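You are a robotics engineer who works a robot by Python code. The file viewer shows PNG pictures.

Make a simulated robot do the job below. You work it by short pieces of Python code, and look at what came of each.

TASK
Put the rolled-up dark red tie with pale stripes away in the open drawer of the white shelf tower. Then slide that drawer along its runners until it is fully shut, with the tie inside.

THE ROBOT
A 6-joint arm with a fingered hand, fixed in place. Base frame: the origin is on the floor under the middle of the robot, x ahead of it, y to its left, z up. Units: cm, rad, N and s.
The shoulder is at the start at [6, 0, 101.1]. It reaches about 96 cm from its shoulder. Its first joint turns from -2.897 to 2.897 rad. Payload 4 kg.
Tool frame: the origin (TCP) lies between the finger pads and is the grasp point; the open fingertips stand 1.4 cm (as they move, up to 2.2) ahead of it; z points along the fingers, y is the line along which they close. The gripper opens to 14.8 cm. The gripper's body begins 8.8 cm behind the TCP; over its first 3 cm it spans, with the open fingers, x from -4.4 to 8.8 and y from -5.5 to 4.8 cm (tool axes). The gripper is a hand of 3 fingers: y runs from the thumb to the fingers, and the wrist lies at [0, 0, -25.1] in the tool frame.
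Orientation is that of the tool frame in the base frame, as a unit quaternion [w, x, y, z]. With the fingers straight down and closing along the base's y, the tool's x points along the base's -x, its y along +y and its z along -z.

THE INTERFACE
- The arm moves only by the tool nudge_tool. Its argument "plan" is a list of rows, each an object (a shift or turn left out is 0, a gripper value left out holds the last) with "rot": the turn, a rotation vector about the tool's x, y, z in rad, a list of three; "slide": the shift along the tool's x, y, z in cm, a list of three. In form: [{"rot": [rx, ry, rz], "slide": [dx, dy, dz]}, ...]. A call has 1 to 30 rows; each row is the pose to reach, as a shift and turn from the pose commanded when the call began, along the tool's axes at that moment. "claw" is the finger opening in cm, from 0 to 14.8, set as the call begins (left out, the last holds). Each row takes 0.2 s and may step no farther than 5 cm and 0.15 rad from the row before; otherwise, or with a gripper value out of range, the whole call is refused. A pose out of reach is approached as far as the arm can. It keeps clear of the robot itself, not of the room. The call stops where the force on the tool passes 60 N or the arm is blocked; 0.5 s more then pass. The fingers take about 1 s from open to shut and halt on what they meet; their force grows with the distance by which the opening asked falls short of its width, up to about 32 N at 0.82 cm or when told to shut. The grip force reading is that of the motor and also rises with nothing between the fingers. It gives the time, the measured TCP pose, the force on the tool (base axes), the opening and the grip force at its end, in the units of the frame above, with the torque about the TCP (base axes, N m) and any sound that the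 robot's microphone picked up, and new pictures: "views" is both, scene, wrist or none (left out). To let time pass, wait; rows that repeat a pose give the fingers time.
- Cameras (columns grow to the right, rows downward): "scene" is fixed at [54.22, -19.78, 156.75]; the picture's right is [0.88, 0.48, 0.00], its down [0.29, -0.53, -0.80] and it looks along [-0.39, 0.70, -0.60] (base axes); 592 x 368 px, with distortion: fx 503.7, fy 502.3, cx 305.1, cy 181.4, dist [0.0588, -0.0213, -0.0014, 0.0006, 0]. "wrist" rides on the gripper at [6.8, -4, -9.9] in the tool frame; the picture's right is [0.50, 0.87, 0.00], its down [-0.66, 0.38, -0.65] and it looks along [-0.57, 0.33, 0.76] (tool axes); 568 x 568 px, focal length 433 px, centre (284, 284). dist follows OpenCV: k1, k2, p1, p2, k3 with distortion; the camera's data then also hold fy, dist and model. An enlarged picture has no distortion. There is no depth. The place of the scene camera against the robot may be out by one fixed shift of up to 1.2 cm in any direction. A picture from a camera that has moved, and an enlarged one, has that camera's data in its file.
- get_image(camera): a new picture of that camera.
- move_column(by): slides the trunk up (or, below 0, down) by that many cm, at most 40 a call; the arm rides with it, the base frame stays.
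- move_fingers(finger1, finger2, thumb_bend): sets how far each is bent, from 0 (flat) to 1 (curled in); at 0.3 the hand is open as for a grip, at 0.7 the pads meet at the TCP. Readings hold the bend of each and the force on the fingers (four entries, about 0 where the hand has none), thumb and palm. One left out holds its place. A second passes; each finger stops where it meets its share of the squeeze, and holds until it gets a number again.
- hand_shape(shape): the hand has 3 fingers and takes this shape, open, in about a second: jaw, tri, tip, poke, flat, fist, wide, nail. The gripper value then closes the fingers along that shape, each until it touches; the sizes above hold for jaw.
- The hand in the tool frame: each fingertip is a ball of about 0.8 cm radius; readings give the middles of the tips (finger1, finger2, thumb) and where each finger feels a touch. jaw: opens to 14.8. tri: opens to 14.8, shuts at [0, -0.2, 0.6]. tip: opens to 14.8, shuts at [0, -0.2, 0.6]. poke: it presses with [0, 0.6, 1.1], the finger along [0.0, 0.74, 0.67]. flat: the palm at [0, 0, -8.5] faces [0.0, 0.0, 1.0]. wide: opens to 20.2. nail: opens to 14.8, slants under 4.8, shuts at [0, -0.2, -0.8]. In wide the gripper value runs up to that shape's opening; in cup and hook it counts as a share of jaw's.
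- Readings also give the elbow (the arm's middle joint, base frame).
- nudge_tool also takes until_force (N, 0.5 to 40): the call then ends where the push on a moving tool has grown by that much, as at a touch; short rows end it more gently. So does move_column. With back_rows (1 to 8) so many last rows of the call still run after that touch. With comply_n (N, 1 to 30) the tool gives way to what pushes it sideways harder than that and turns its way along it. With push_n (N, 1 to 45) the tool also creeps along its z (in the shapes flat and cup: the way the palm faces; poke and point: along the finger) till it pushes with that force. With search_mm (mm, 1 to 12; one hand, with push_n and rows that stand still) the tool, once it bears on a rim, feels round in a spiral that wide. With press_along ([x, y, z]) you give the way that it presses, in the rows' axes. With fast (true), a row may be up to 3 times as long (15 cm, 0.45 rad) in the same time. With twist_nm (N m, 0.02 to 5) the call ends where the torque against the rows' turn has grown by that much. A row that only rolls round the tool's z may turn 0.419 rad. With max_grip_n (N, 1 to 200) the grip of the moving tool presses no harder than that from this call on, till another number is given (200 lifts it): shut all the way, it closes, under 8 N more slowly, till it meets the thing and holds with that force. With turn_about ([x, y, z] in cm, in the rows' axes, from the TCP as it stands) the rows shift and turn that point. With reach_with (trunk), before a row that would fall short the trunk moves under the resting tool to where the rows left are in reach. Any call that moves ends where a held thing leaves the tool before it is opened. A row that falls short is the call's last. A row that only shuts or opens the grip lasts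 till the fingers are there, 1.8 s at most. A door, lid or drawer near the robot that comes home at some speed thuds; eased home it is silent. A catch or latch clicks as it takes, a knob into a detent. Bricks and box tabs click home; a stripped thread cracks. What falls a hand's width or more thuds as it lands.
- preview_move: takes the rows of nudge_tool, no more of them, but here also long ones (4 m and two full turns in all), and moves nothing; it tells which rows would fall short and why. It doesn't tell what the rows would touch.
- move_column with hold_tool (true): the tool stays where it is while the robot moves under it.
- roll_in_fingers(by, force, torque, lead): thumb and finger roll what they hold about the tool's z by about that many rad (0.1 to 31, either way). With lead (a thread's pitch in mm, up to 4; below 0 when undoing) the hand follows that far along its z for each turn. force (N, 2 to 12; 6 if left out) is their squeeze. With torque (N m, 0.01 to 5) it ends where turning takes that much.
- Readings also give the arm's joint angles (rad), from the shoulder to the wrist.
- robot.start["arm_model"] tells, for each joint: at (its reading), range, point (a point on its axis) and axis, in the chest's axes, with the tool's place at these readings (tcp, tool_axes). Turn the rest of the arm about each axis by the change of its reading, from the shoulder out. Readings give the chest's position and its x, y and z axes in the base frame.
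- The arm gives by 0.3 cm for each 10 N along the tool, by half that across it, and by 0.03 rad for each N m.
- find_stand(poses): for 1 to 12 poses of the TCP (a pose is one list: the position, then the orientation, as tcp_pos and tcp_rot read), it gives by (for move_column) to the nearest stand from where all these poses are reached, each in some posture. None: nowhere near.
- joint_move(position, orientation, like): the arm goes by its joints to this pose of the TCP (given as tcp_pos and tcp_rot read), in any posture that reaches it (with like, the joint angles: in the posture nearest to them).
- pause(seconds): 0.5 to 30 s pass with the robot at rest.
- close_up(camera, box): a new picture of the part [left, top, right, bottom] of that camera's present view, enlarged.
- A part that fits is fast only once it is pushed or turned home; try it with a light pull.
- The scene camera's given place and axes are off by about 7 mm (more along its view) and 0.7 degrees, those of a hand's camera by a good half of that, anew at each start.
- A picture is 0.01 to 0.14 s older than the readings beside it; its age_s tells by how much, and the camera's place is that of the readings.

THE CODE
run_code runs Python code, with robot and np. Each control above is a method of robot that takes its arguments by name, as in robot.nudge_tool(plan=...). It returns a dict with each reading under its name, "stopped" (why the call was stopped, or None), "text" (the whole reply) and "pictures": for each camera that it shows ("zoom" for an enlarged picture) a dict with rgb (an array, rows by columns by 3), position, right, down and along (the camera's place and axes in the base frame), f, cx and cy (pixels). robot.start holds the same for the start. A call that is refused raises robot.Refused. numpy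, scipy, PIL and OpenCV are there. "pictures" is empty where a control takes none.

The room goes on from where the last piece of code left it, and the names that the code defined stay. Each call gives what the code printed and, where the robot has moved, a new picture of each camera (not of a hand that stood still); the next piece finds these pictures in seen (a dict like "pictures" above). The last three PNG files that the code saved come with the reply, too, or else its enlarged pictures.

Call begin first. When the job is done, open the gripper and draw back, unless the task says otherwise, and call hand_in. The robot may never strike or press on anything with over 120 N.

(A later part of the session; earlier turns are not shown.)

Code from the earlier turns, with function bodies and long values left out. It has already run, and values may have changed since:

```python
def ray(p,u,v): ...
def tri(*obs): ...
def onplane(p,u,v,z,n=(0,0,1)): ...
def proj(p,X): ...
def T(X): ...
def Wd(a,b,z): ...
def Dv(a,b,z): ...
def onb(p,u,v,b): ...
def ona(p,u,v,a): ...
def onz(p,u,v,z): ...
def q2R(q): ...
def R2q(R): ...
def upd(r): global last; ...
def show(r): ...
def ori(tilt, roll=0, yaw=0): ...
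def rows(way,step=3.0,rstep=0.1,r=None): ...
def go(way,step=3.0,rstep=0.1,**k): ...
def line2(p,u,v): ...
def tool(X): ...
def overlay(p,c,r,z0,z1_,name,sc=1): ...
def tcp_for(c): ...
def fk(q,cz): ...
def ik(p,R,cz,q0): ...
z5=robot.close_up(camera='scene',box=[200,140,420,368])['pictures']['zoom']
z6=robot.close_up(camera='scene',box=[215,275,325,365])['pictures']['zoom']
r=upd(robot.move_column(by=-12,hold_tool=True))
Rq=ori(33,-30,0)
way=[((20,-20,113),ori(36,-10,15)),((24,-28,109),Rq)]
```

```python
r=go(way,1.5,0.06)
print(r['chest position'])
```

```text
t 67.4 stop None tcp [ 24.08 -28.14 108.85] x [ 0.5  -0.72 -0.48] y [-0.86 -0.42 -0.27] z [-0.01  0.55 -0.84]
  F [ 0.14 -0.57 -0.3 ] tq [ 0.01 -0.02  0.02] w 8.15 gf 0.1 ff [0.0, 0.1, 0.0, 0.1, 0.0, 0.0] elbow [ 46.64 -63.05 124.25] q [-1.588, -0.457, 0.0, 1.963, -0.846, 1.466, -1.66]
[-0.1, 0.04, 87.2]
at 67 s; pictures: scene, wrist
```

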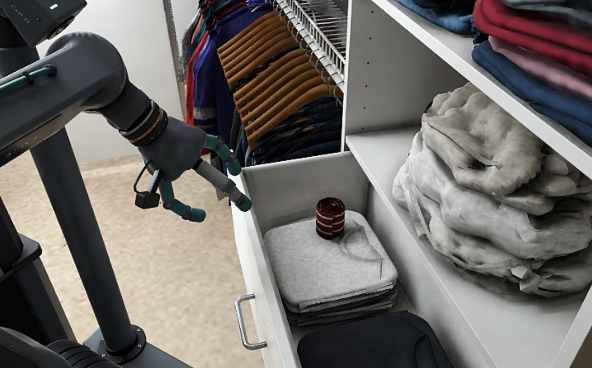

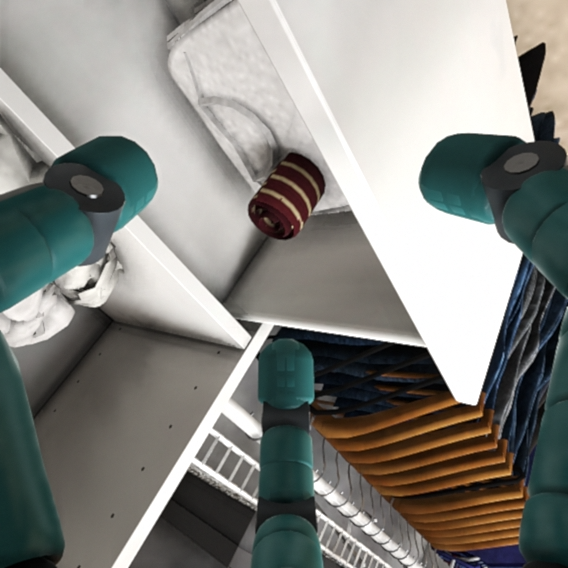

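```python
W5=seen['wrist']
for a,b in [((157,17),(476,404)),((171,16),(457,403))]:
    X,e=tri((z5,*a),(W5,*b));print(T(X),e)
zt_=X[2]
print(onz(W5,275,0,zt_),onz(W5,239,0,zt_),onz(W5,476,404,zt_))
print('tower side front edge',ona(W5,262,323,0),ona(W5,113,567,0),ona(W5,273,325,-1.8))
r=upd(robot.nudge_tool(plan=[{'slide':[0,0,0]}]*6,claw=0.0,max_grip_n=15));show(r);print(r['fingertips'])
z7=robot.close_up(camera='scene',box=[110,90,290,240])['pictures']['zoom']
```

```text
[ -1.37 -25.27 100.31] [0.12, 0.12]
[ -1.53 -23.67 100.28] [0.12, 0.12]
[ 28.75 -25.29 100.28] [ 29.34 -23.79 100.28] [ -1.18 -25.25 100.28]
tower side front edge [-0.   -0.18 96.74] [  0.    -0.34 123.92] [-1.800e+00 -2.000e-02  9.571e+01]
t 71.3 stop None tcp [ 24.06 -28.14 108.85] x [ 0.5  -0.72 -0.48] y [-0.86 -0.42 -0.27] z [-0.01  0.55 -0.84]
  F [-0.28 -0.14 -0.1 ] tq [ 0.03 -0.01  0.01] w 0.0 gf 15.2 ff [0.0, 0.0, 0.0, 0.0, 0.0, 0.0] elbow [ 46.46 -63.12 124.35] q [-1.59, -0.457, 0.0, 1.963, -0.846, 1.466, -1.658]
[[0.59, 0.38, 0.49], [-0.52, 0.38, 0.65], [-0.01, -0.52, 0.63]]
at 71 s; pictures: scene, wrist, 067_zoom.png
```

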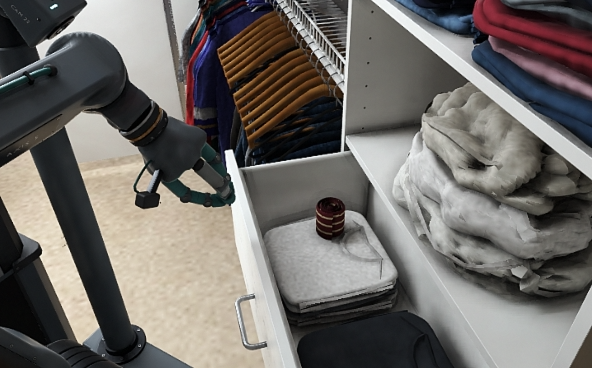

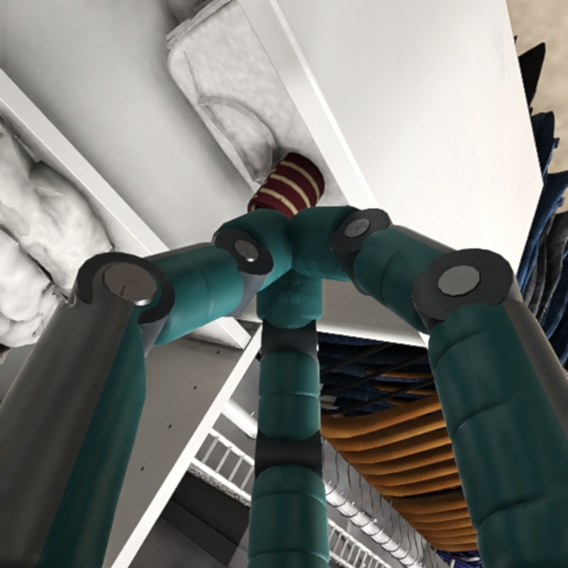

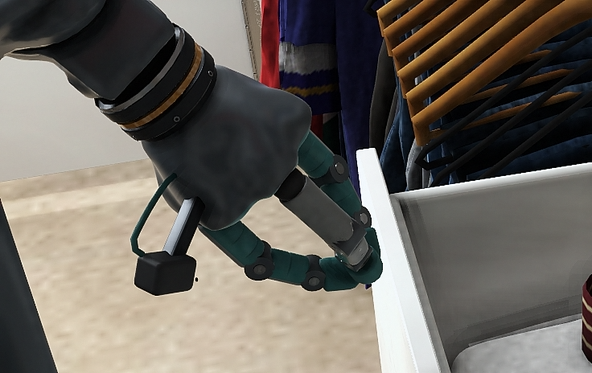

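```python
Rq=ori(38,-30,0)
r=go([((25,-28.3,103),Rq)],1.0,0.05)
r=upd(robot.move_column(by=-7,until_force=4));show(r)
r=go([((25,-25.0,96),Rq)],0.3,0.05,until_force=2.5)
z7=robot.close_up(camera='scene',box=[130,160,350,368])['pictures']['zoom']
```

```text
t 73.0 stop None tcp [ 24.97 -28.18 103.11] x [ 0.5  -0.69 -0.53] y [-0.87 -0.39 -0.31] z [ 0.    0.61 -0.79]
  F [ 0.42  0.28 -0.7 ] tq [-0.01  0.01 -0.01] w 0.0 gf 15.1 ff [0.0, 0.0, 0.0, 0.0, 0.1, 0.1] elbow [ 48.77 -64.09 123.34] q [-1.649, -0.518, 0.0, 2.218, -0.911, 1.241, -1.382]
t 78.1 stop None tcp [ 24.76 -28.15  96.13] x [ 0.5  -0.69 -0.53] y [-0.87 -0.39 -0.31] z [ 0.    0.61 -0.79]
  F [ 0.49 -0.35 -0.3 ] tq [0.01 0.01 0.  ] w 0.0 gf 15.0 ff [0.0, 0.0, 0.0, 0.1, 0.0, 0.0] elbow [ 48.85 -63.9  116.12] q [-1.649, -0.517, 0.0, 2.218, -0.911, 1.239, -1.381]
t 80.2 stop stopped in row 8: the force on the tool changed by as much as was asked; the commanded pose now lies on the row's line, as far along as the tool got tcp [ 25.07 -26.47  96.19] x [ 0.5  -0.68 -0.54] y [-0.87 -0.39 -0.3 ] z [-0.    0.61 -0.79]
  F [-0.35  0.35  0.1 ] tq [-0.04 -0.    0.  ] w 0.0 gf 15.6 ff [0.0, 0.1, 0.1, 0.0, 0.0, 0.0] elbow [ 47.26 -64.44 116.58] q [-1.562, -0.492, 0.0, 2.208, -0.855, 1.161, -1.431]
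at 80 s; pictures: scene, wrist, 072_zoom.png
```

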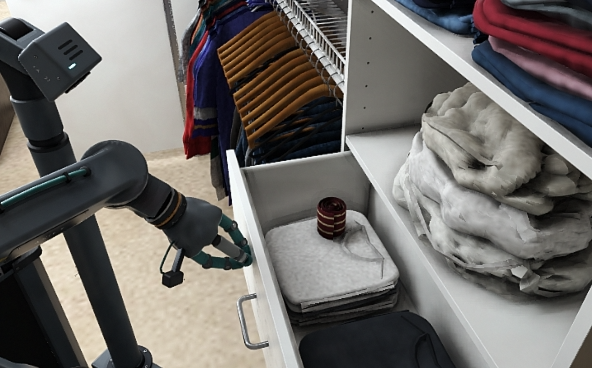

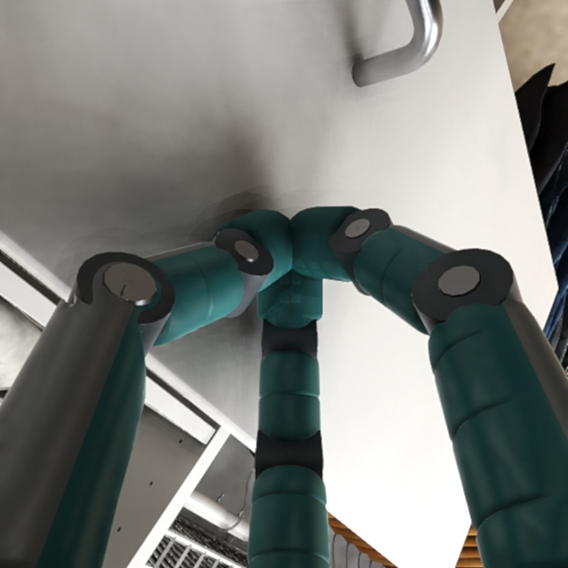

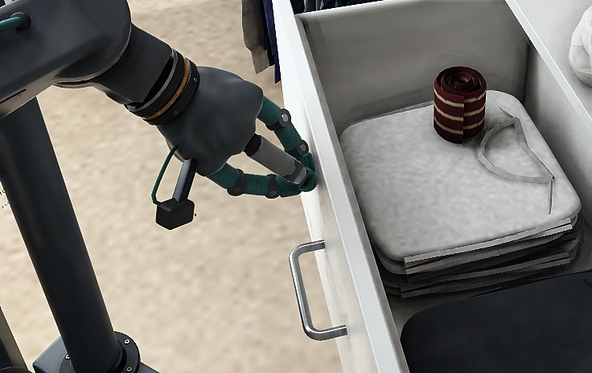

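```python
r=go([((25,-16.5,96),Rq)],0.4,0.05,until_force=15)
z7=robot.close_up(camera='scene',box=[200,130,440,368])['pictures']['zoom']
```

```text
t 85.7 stop None tcp [ 24.95 -16.77  95.71] x [ 0.5  -0.68 -0.53] y [-0.87 -0.39 -0.31] z [ 0.    0.62 -0.79]
  F [ 0.14 -3.68  0.5 ] tq [-0.01 -0.01 -0.01] w 0.0 gf 15.2 ff [0.1, 0.1, 0.1, 0.0, 0.0, 0.0] elbow [ 39.87 -59.74 119.07] q [-1.283, -0.276, 0.0, 2.08, -0.672, 0.911, -1.613]
at 86 s; pictures: scene, wrist, 075_zoom.png
```

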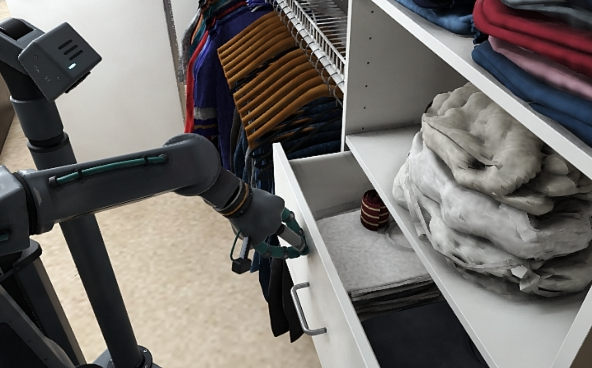

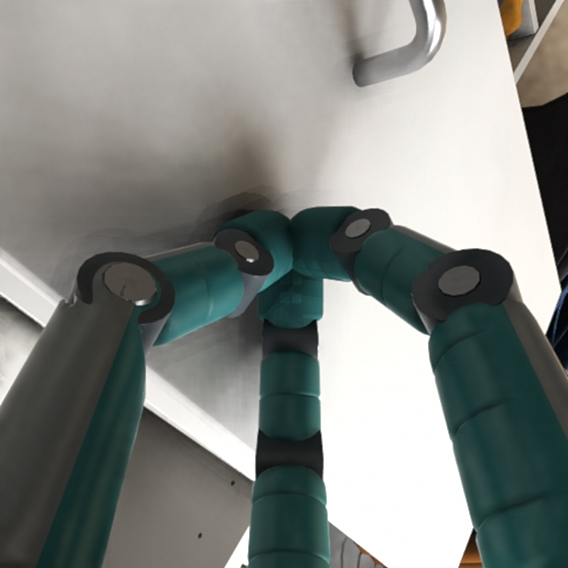

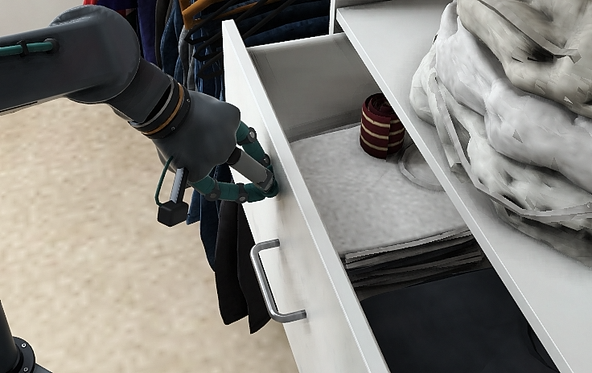

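```python
r=go([((25,-5.5,96),Rq)],0.4,0.05,until_force=12)
z7=robot.close_up(camera='scene',box=[260,110,520,368])['pictures']['zoom']
```

```text
t 92.0 stop None tcp [24.9  -5.54 96.01] x [ 0.51 -0.68 -0.53] y [-0.86 -0.4  -0.31] z [-0.01  0.61 -0.79]
  F [-0.85 -2.26 -1.4 ] tq [-0.07 -0.    0.  ] w 0.0 gf 15.4 ff [0.1, 0.1, 0.0, 0.1, 0.0, 0.0] elbow [ 35.21 -50.25 119.86] q [-1.121, -0.009, 0.0, 1.817, -0.522, 0.84, -1.82]
at 92 s; pictures: scene, wrist, 078_zoom.png
```

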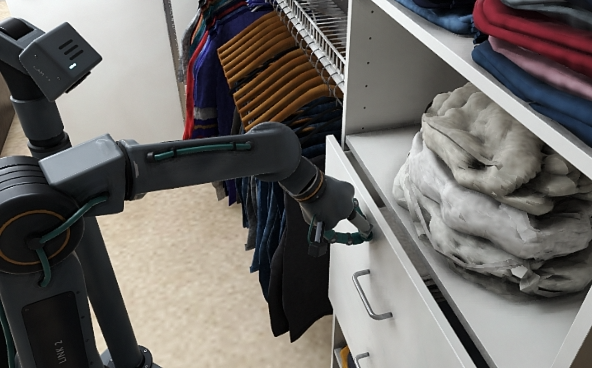

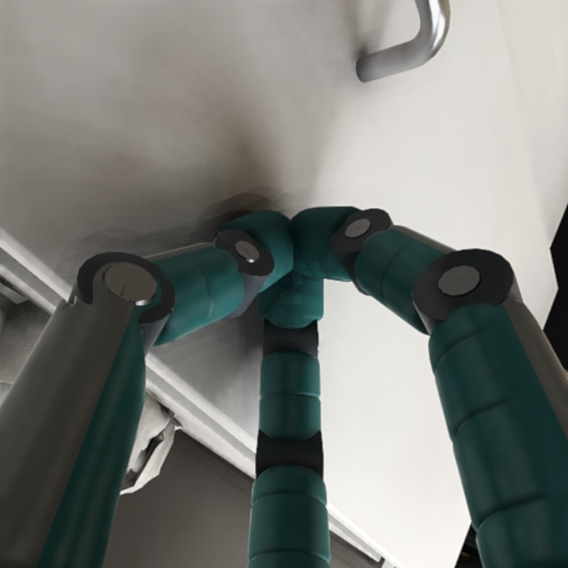

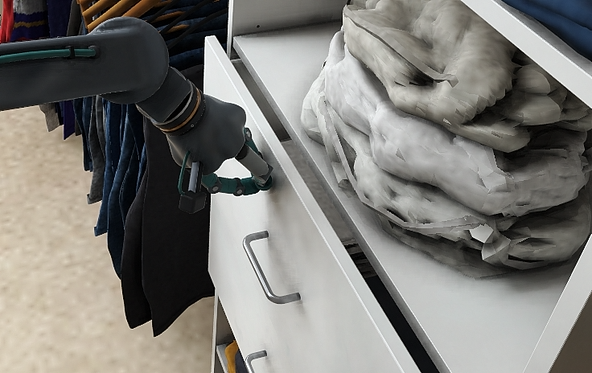

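```python
r=go([((25,-2.2,96),Rq)],0.15,0.05,until_force=10)
print(r['text'])
z7=robot.close_up(camera='scene',box=[260,110,520,368])['pictures']['zoom']
```

```text
t 96.0 stop stopped in row 18: the force on the tool changed by as much as was asked; the commanded pose now lies on the row's line, as far along as the tool got tcp [24.94 -3.6  96.17] x [ 0.5  -0.69 -0.53] y [-0.87 -0.4  -0.31] z [ 0.    0.61 -0.79]
  F [-0.78 -3.32  0.6 ] tq [-0.04 -0.04 -0.03] w 0.0 gf 15.4 ff [0.1, 0.0, 0.1, 0.1, 0.0, 0.0] elbow [ 35.03 -48.34 119.31] q [-1.107, 0.038, 0.0, 1.761, -0.517, 0.855, -1.841]
clock: 96.0
tcp_pos: [33.09, 43.47, 96.17]
tcp_rot: [0.319, -0.577, 0.751, 0.041]
force: [-2.9, -1.8, 0.6]
torque: [-0.06, 0.0, -0.03]
gripper_width: 0.0
grip_force: 15.4
shape: jaw
bend: [0.7, 0.7, 0.7]
finger forces: [0.1, 0.0, 0.1, 0.1, 0.0, 0.0]
fingertips: [[0.6, 0.52, 0.44], [-0.44, 0.51, 0.74], [-0.03, -0.38, 0.58]]
joint angles: [-1.107, 0.038, 0.0, 1.761, -0.517, 0.855, -1.841]
elbow: [8.59, 4.7, 119.31]
joints allow a turn about the tool's z of: [4.712, -1.047]
trunk travel left (down, up): [-23.5, 35.5]
chest position: [-0.01, 0.13, 80.46]
chest axes: [[1.0, 0.0, 0.0005], [0.0, 1.0, -0.0008], [-0.0005, 0.0008, 1.0]]
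stopped in row 18: the force on the tool changed by as much as was asked; the commanded pose now lies on the row's line, as far along as the tool got
at 96 s; pictures: scene, wrist, 081_zoom.png
```

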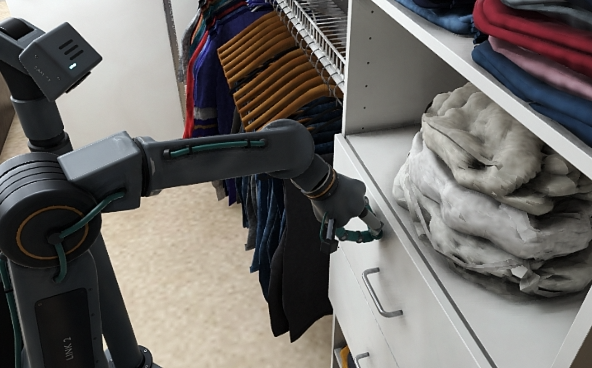

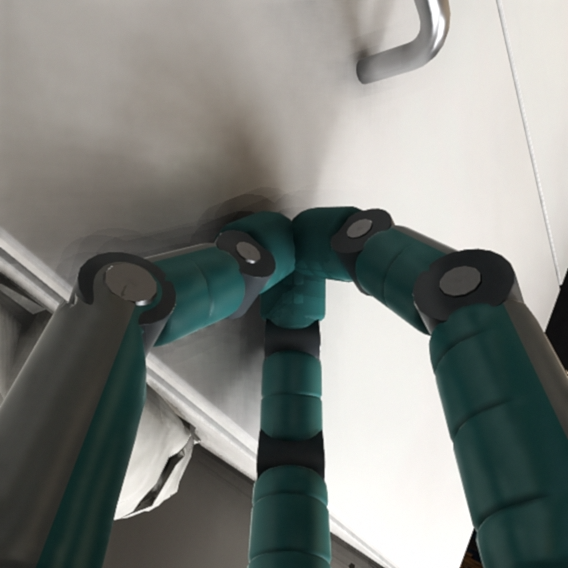

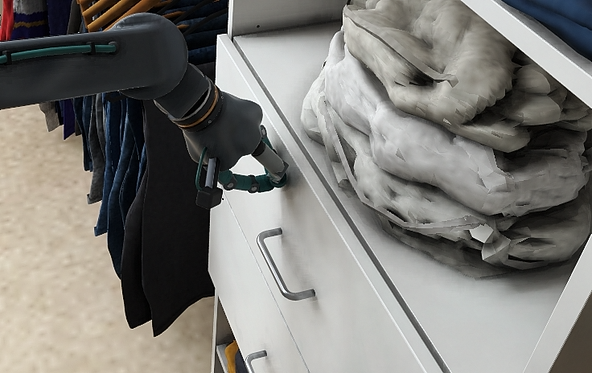

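```python
r=go([((24.95,-2.6,96.15),Rq)],0.08,0.05,until_force=12)
r=go([((25,-7,96.5),Rq),((22,-13,104),Rq)],0.8,0.05)
r=upd(robot.nudge_tool(plan=[{'slide':[0,0,0]}]*5,claw=14.8));show(r)
z8=robot.close_up(camera='scene',box=[315,120,395,180])['pictures']['zoom']
z9=robot.close_up(camera='scene',box=[310,250,500,368])['pictures']['zoom']
```

```text
t 98.0 stop stopped in row 8: the force on the tool changed by as much as was asked; the commanded pose now lies on the row's line, as far along as the tool got tcp [24.94 -3.59 96.17] x [ 0.5  -0.69 -0.53] y [-0.87 -0.39 -0.31] z [ 0.    0.61 -0.79]
  F [ 0.64 -4.6  -0.2 ] tq [-0.04 -0.01  0.01] w 0.0 gf 14.9 ff [0.0, 0.0, 0.0, 0.0, 0.0, 0.0] elbow [ 35.03 -48.34 119.31] q [-1.107, 0.038, 0.0, 1.761, -0.518, 0.852, -1.834]
t 102.1 stop None tcp [ 21.97 -12.93 103.84] x [ 0.5  -0.68 -0.54] y [-0.87 -0.39 -0.31] z [ 0.    0.62 -0.78]
  F [ 0.85  0.71 -0.6 ] tq [-0.01 -0.01  0.04] w 0.0 gf 15.1 ff [0.0, 0.1, 0.0, 0.0, 0.1, 0.2] elbow [ 37.84 -55.61 119.76] q [-1.309, -0.157, 0.0, 1.728, -0.7, 1.173, -1.775]
t 104.0 stop None tcp [ 21.96 -12.94 103.86] x [ 0.5  -0.68 -0.54] y [-0.87 -0.39 -0.31] z [ 0.    0.62 -0.78]
  F [ 0.21  0.21 -0.2 ] tq [-0.04  0.01  0.05] w 14.69 gf 0.1 ff [0.1, 0.0, 0.0, 0.0, 0.0, 0.0] elbow [ 37.84 -55.61 119.76] q [-1.309, -0.157, 0.0, 1.728, -0.7, 1.175, -1.775]
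at 104 s; pictures: scene, wrist, 086_zoom.png, 087_zoom.png
```

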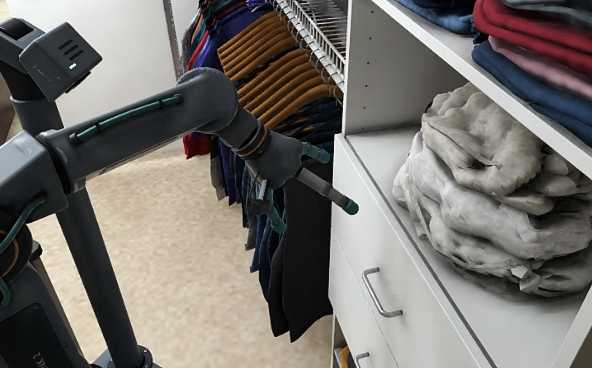

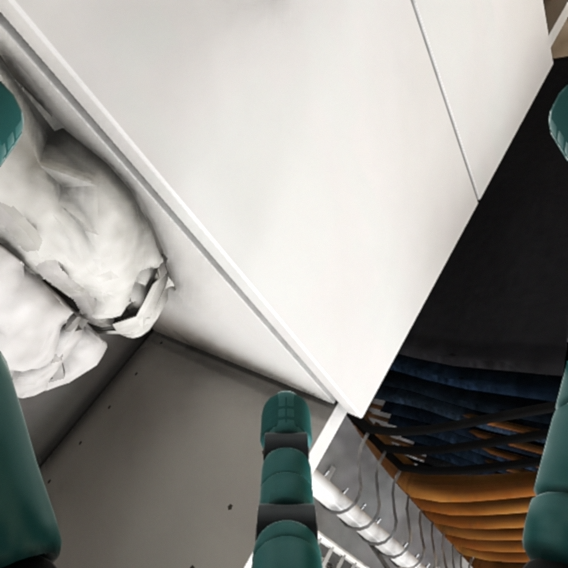

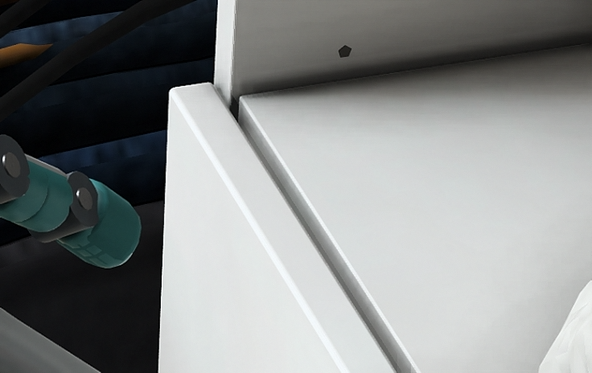

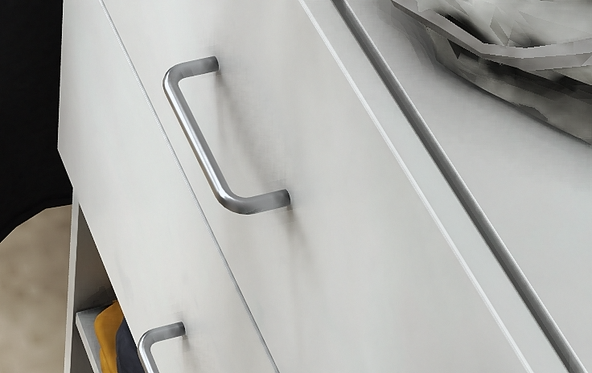

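```python
r=go([((22,-19,111),Rq)],1.5,0.05)
r=upd(robot.pause(seconds=4));show(r)
z10=robot.close_up(camera='scene',box=[315,120,395,180])['pictures']['zoom']
print('front corner',onz(z10,170,90,100.3),'before',onz(z8,170,90,100.3))
```

```text
t 106.0 stop None tcp [ 22.13 -19.04 111.09] x [ 0.5  -0.68 -0.54] y [-0.86 -0.4  -0.31] z [-0.01  0.62 -0.79]
  F [ 0.21 -0.07  0.  ] tq [-0.02  0.01 -0.04] w 14.69 gf 0.2 ff [0.0, 0.0, 0.0, 0.0, 0.0, 0.0] elbow [ 39.93 -58.22 119.32] q [-1.426, -0.239, 0.0, 1.557, -0.831, 1.522, -1.897]
t 110.0 stop None tcp [ 22.13 -19.02 111.09] x [ 0.5  -0.68 -0.54] y [-0.86 -0.4  -0.31] z [-0.01  0.62 -0.79]
  F [-0.78  0.21  0.5 ] tq [0. 0. 0.] w 14.69 gf 0.1 ff [0.0, 0.1, 0.0, 0.0, 0.1, 0.0] elbow [ 39.89 -58.03 119.54] q [-1.426, -0.239, 0.0, 1.555, -0.833, 1.522, -1.897]
front corner [ -1.22  -2.12 100.3 ] before [ -1.22  -2.12 100.3 ]
at 110 s; pictures: scene, wrist, 091_zoom.png
```

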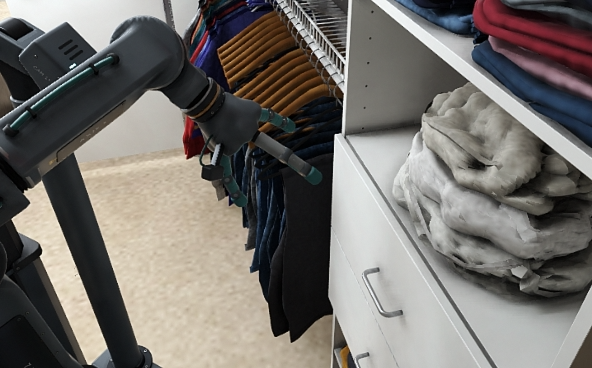

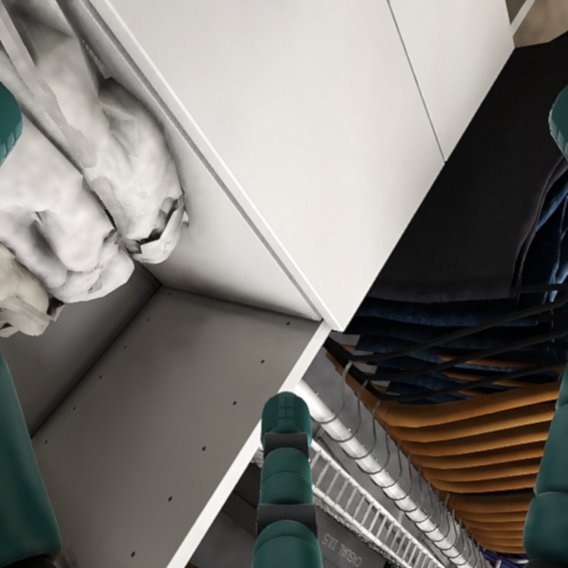

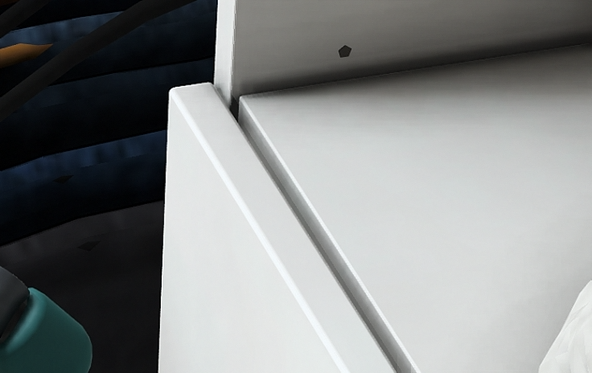

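Request:
hand_in()

```text
Handed in.
```

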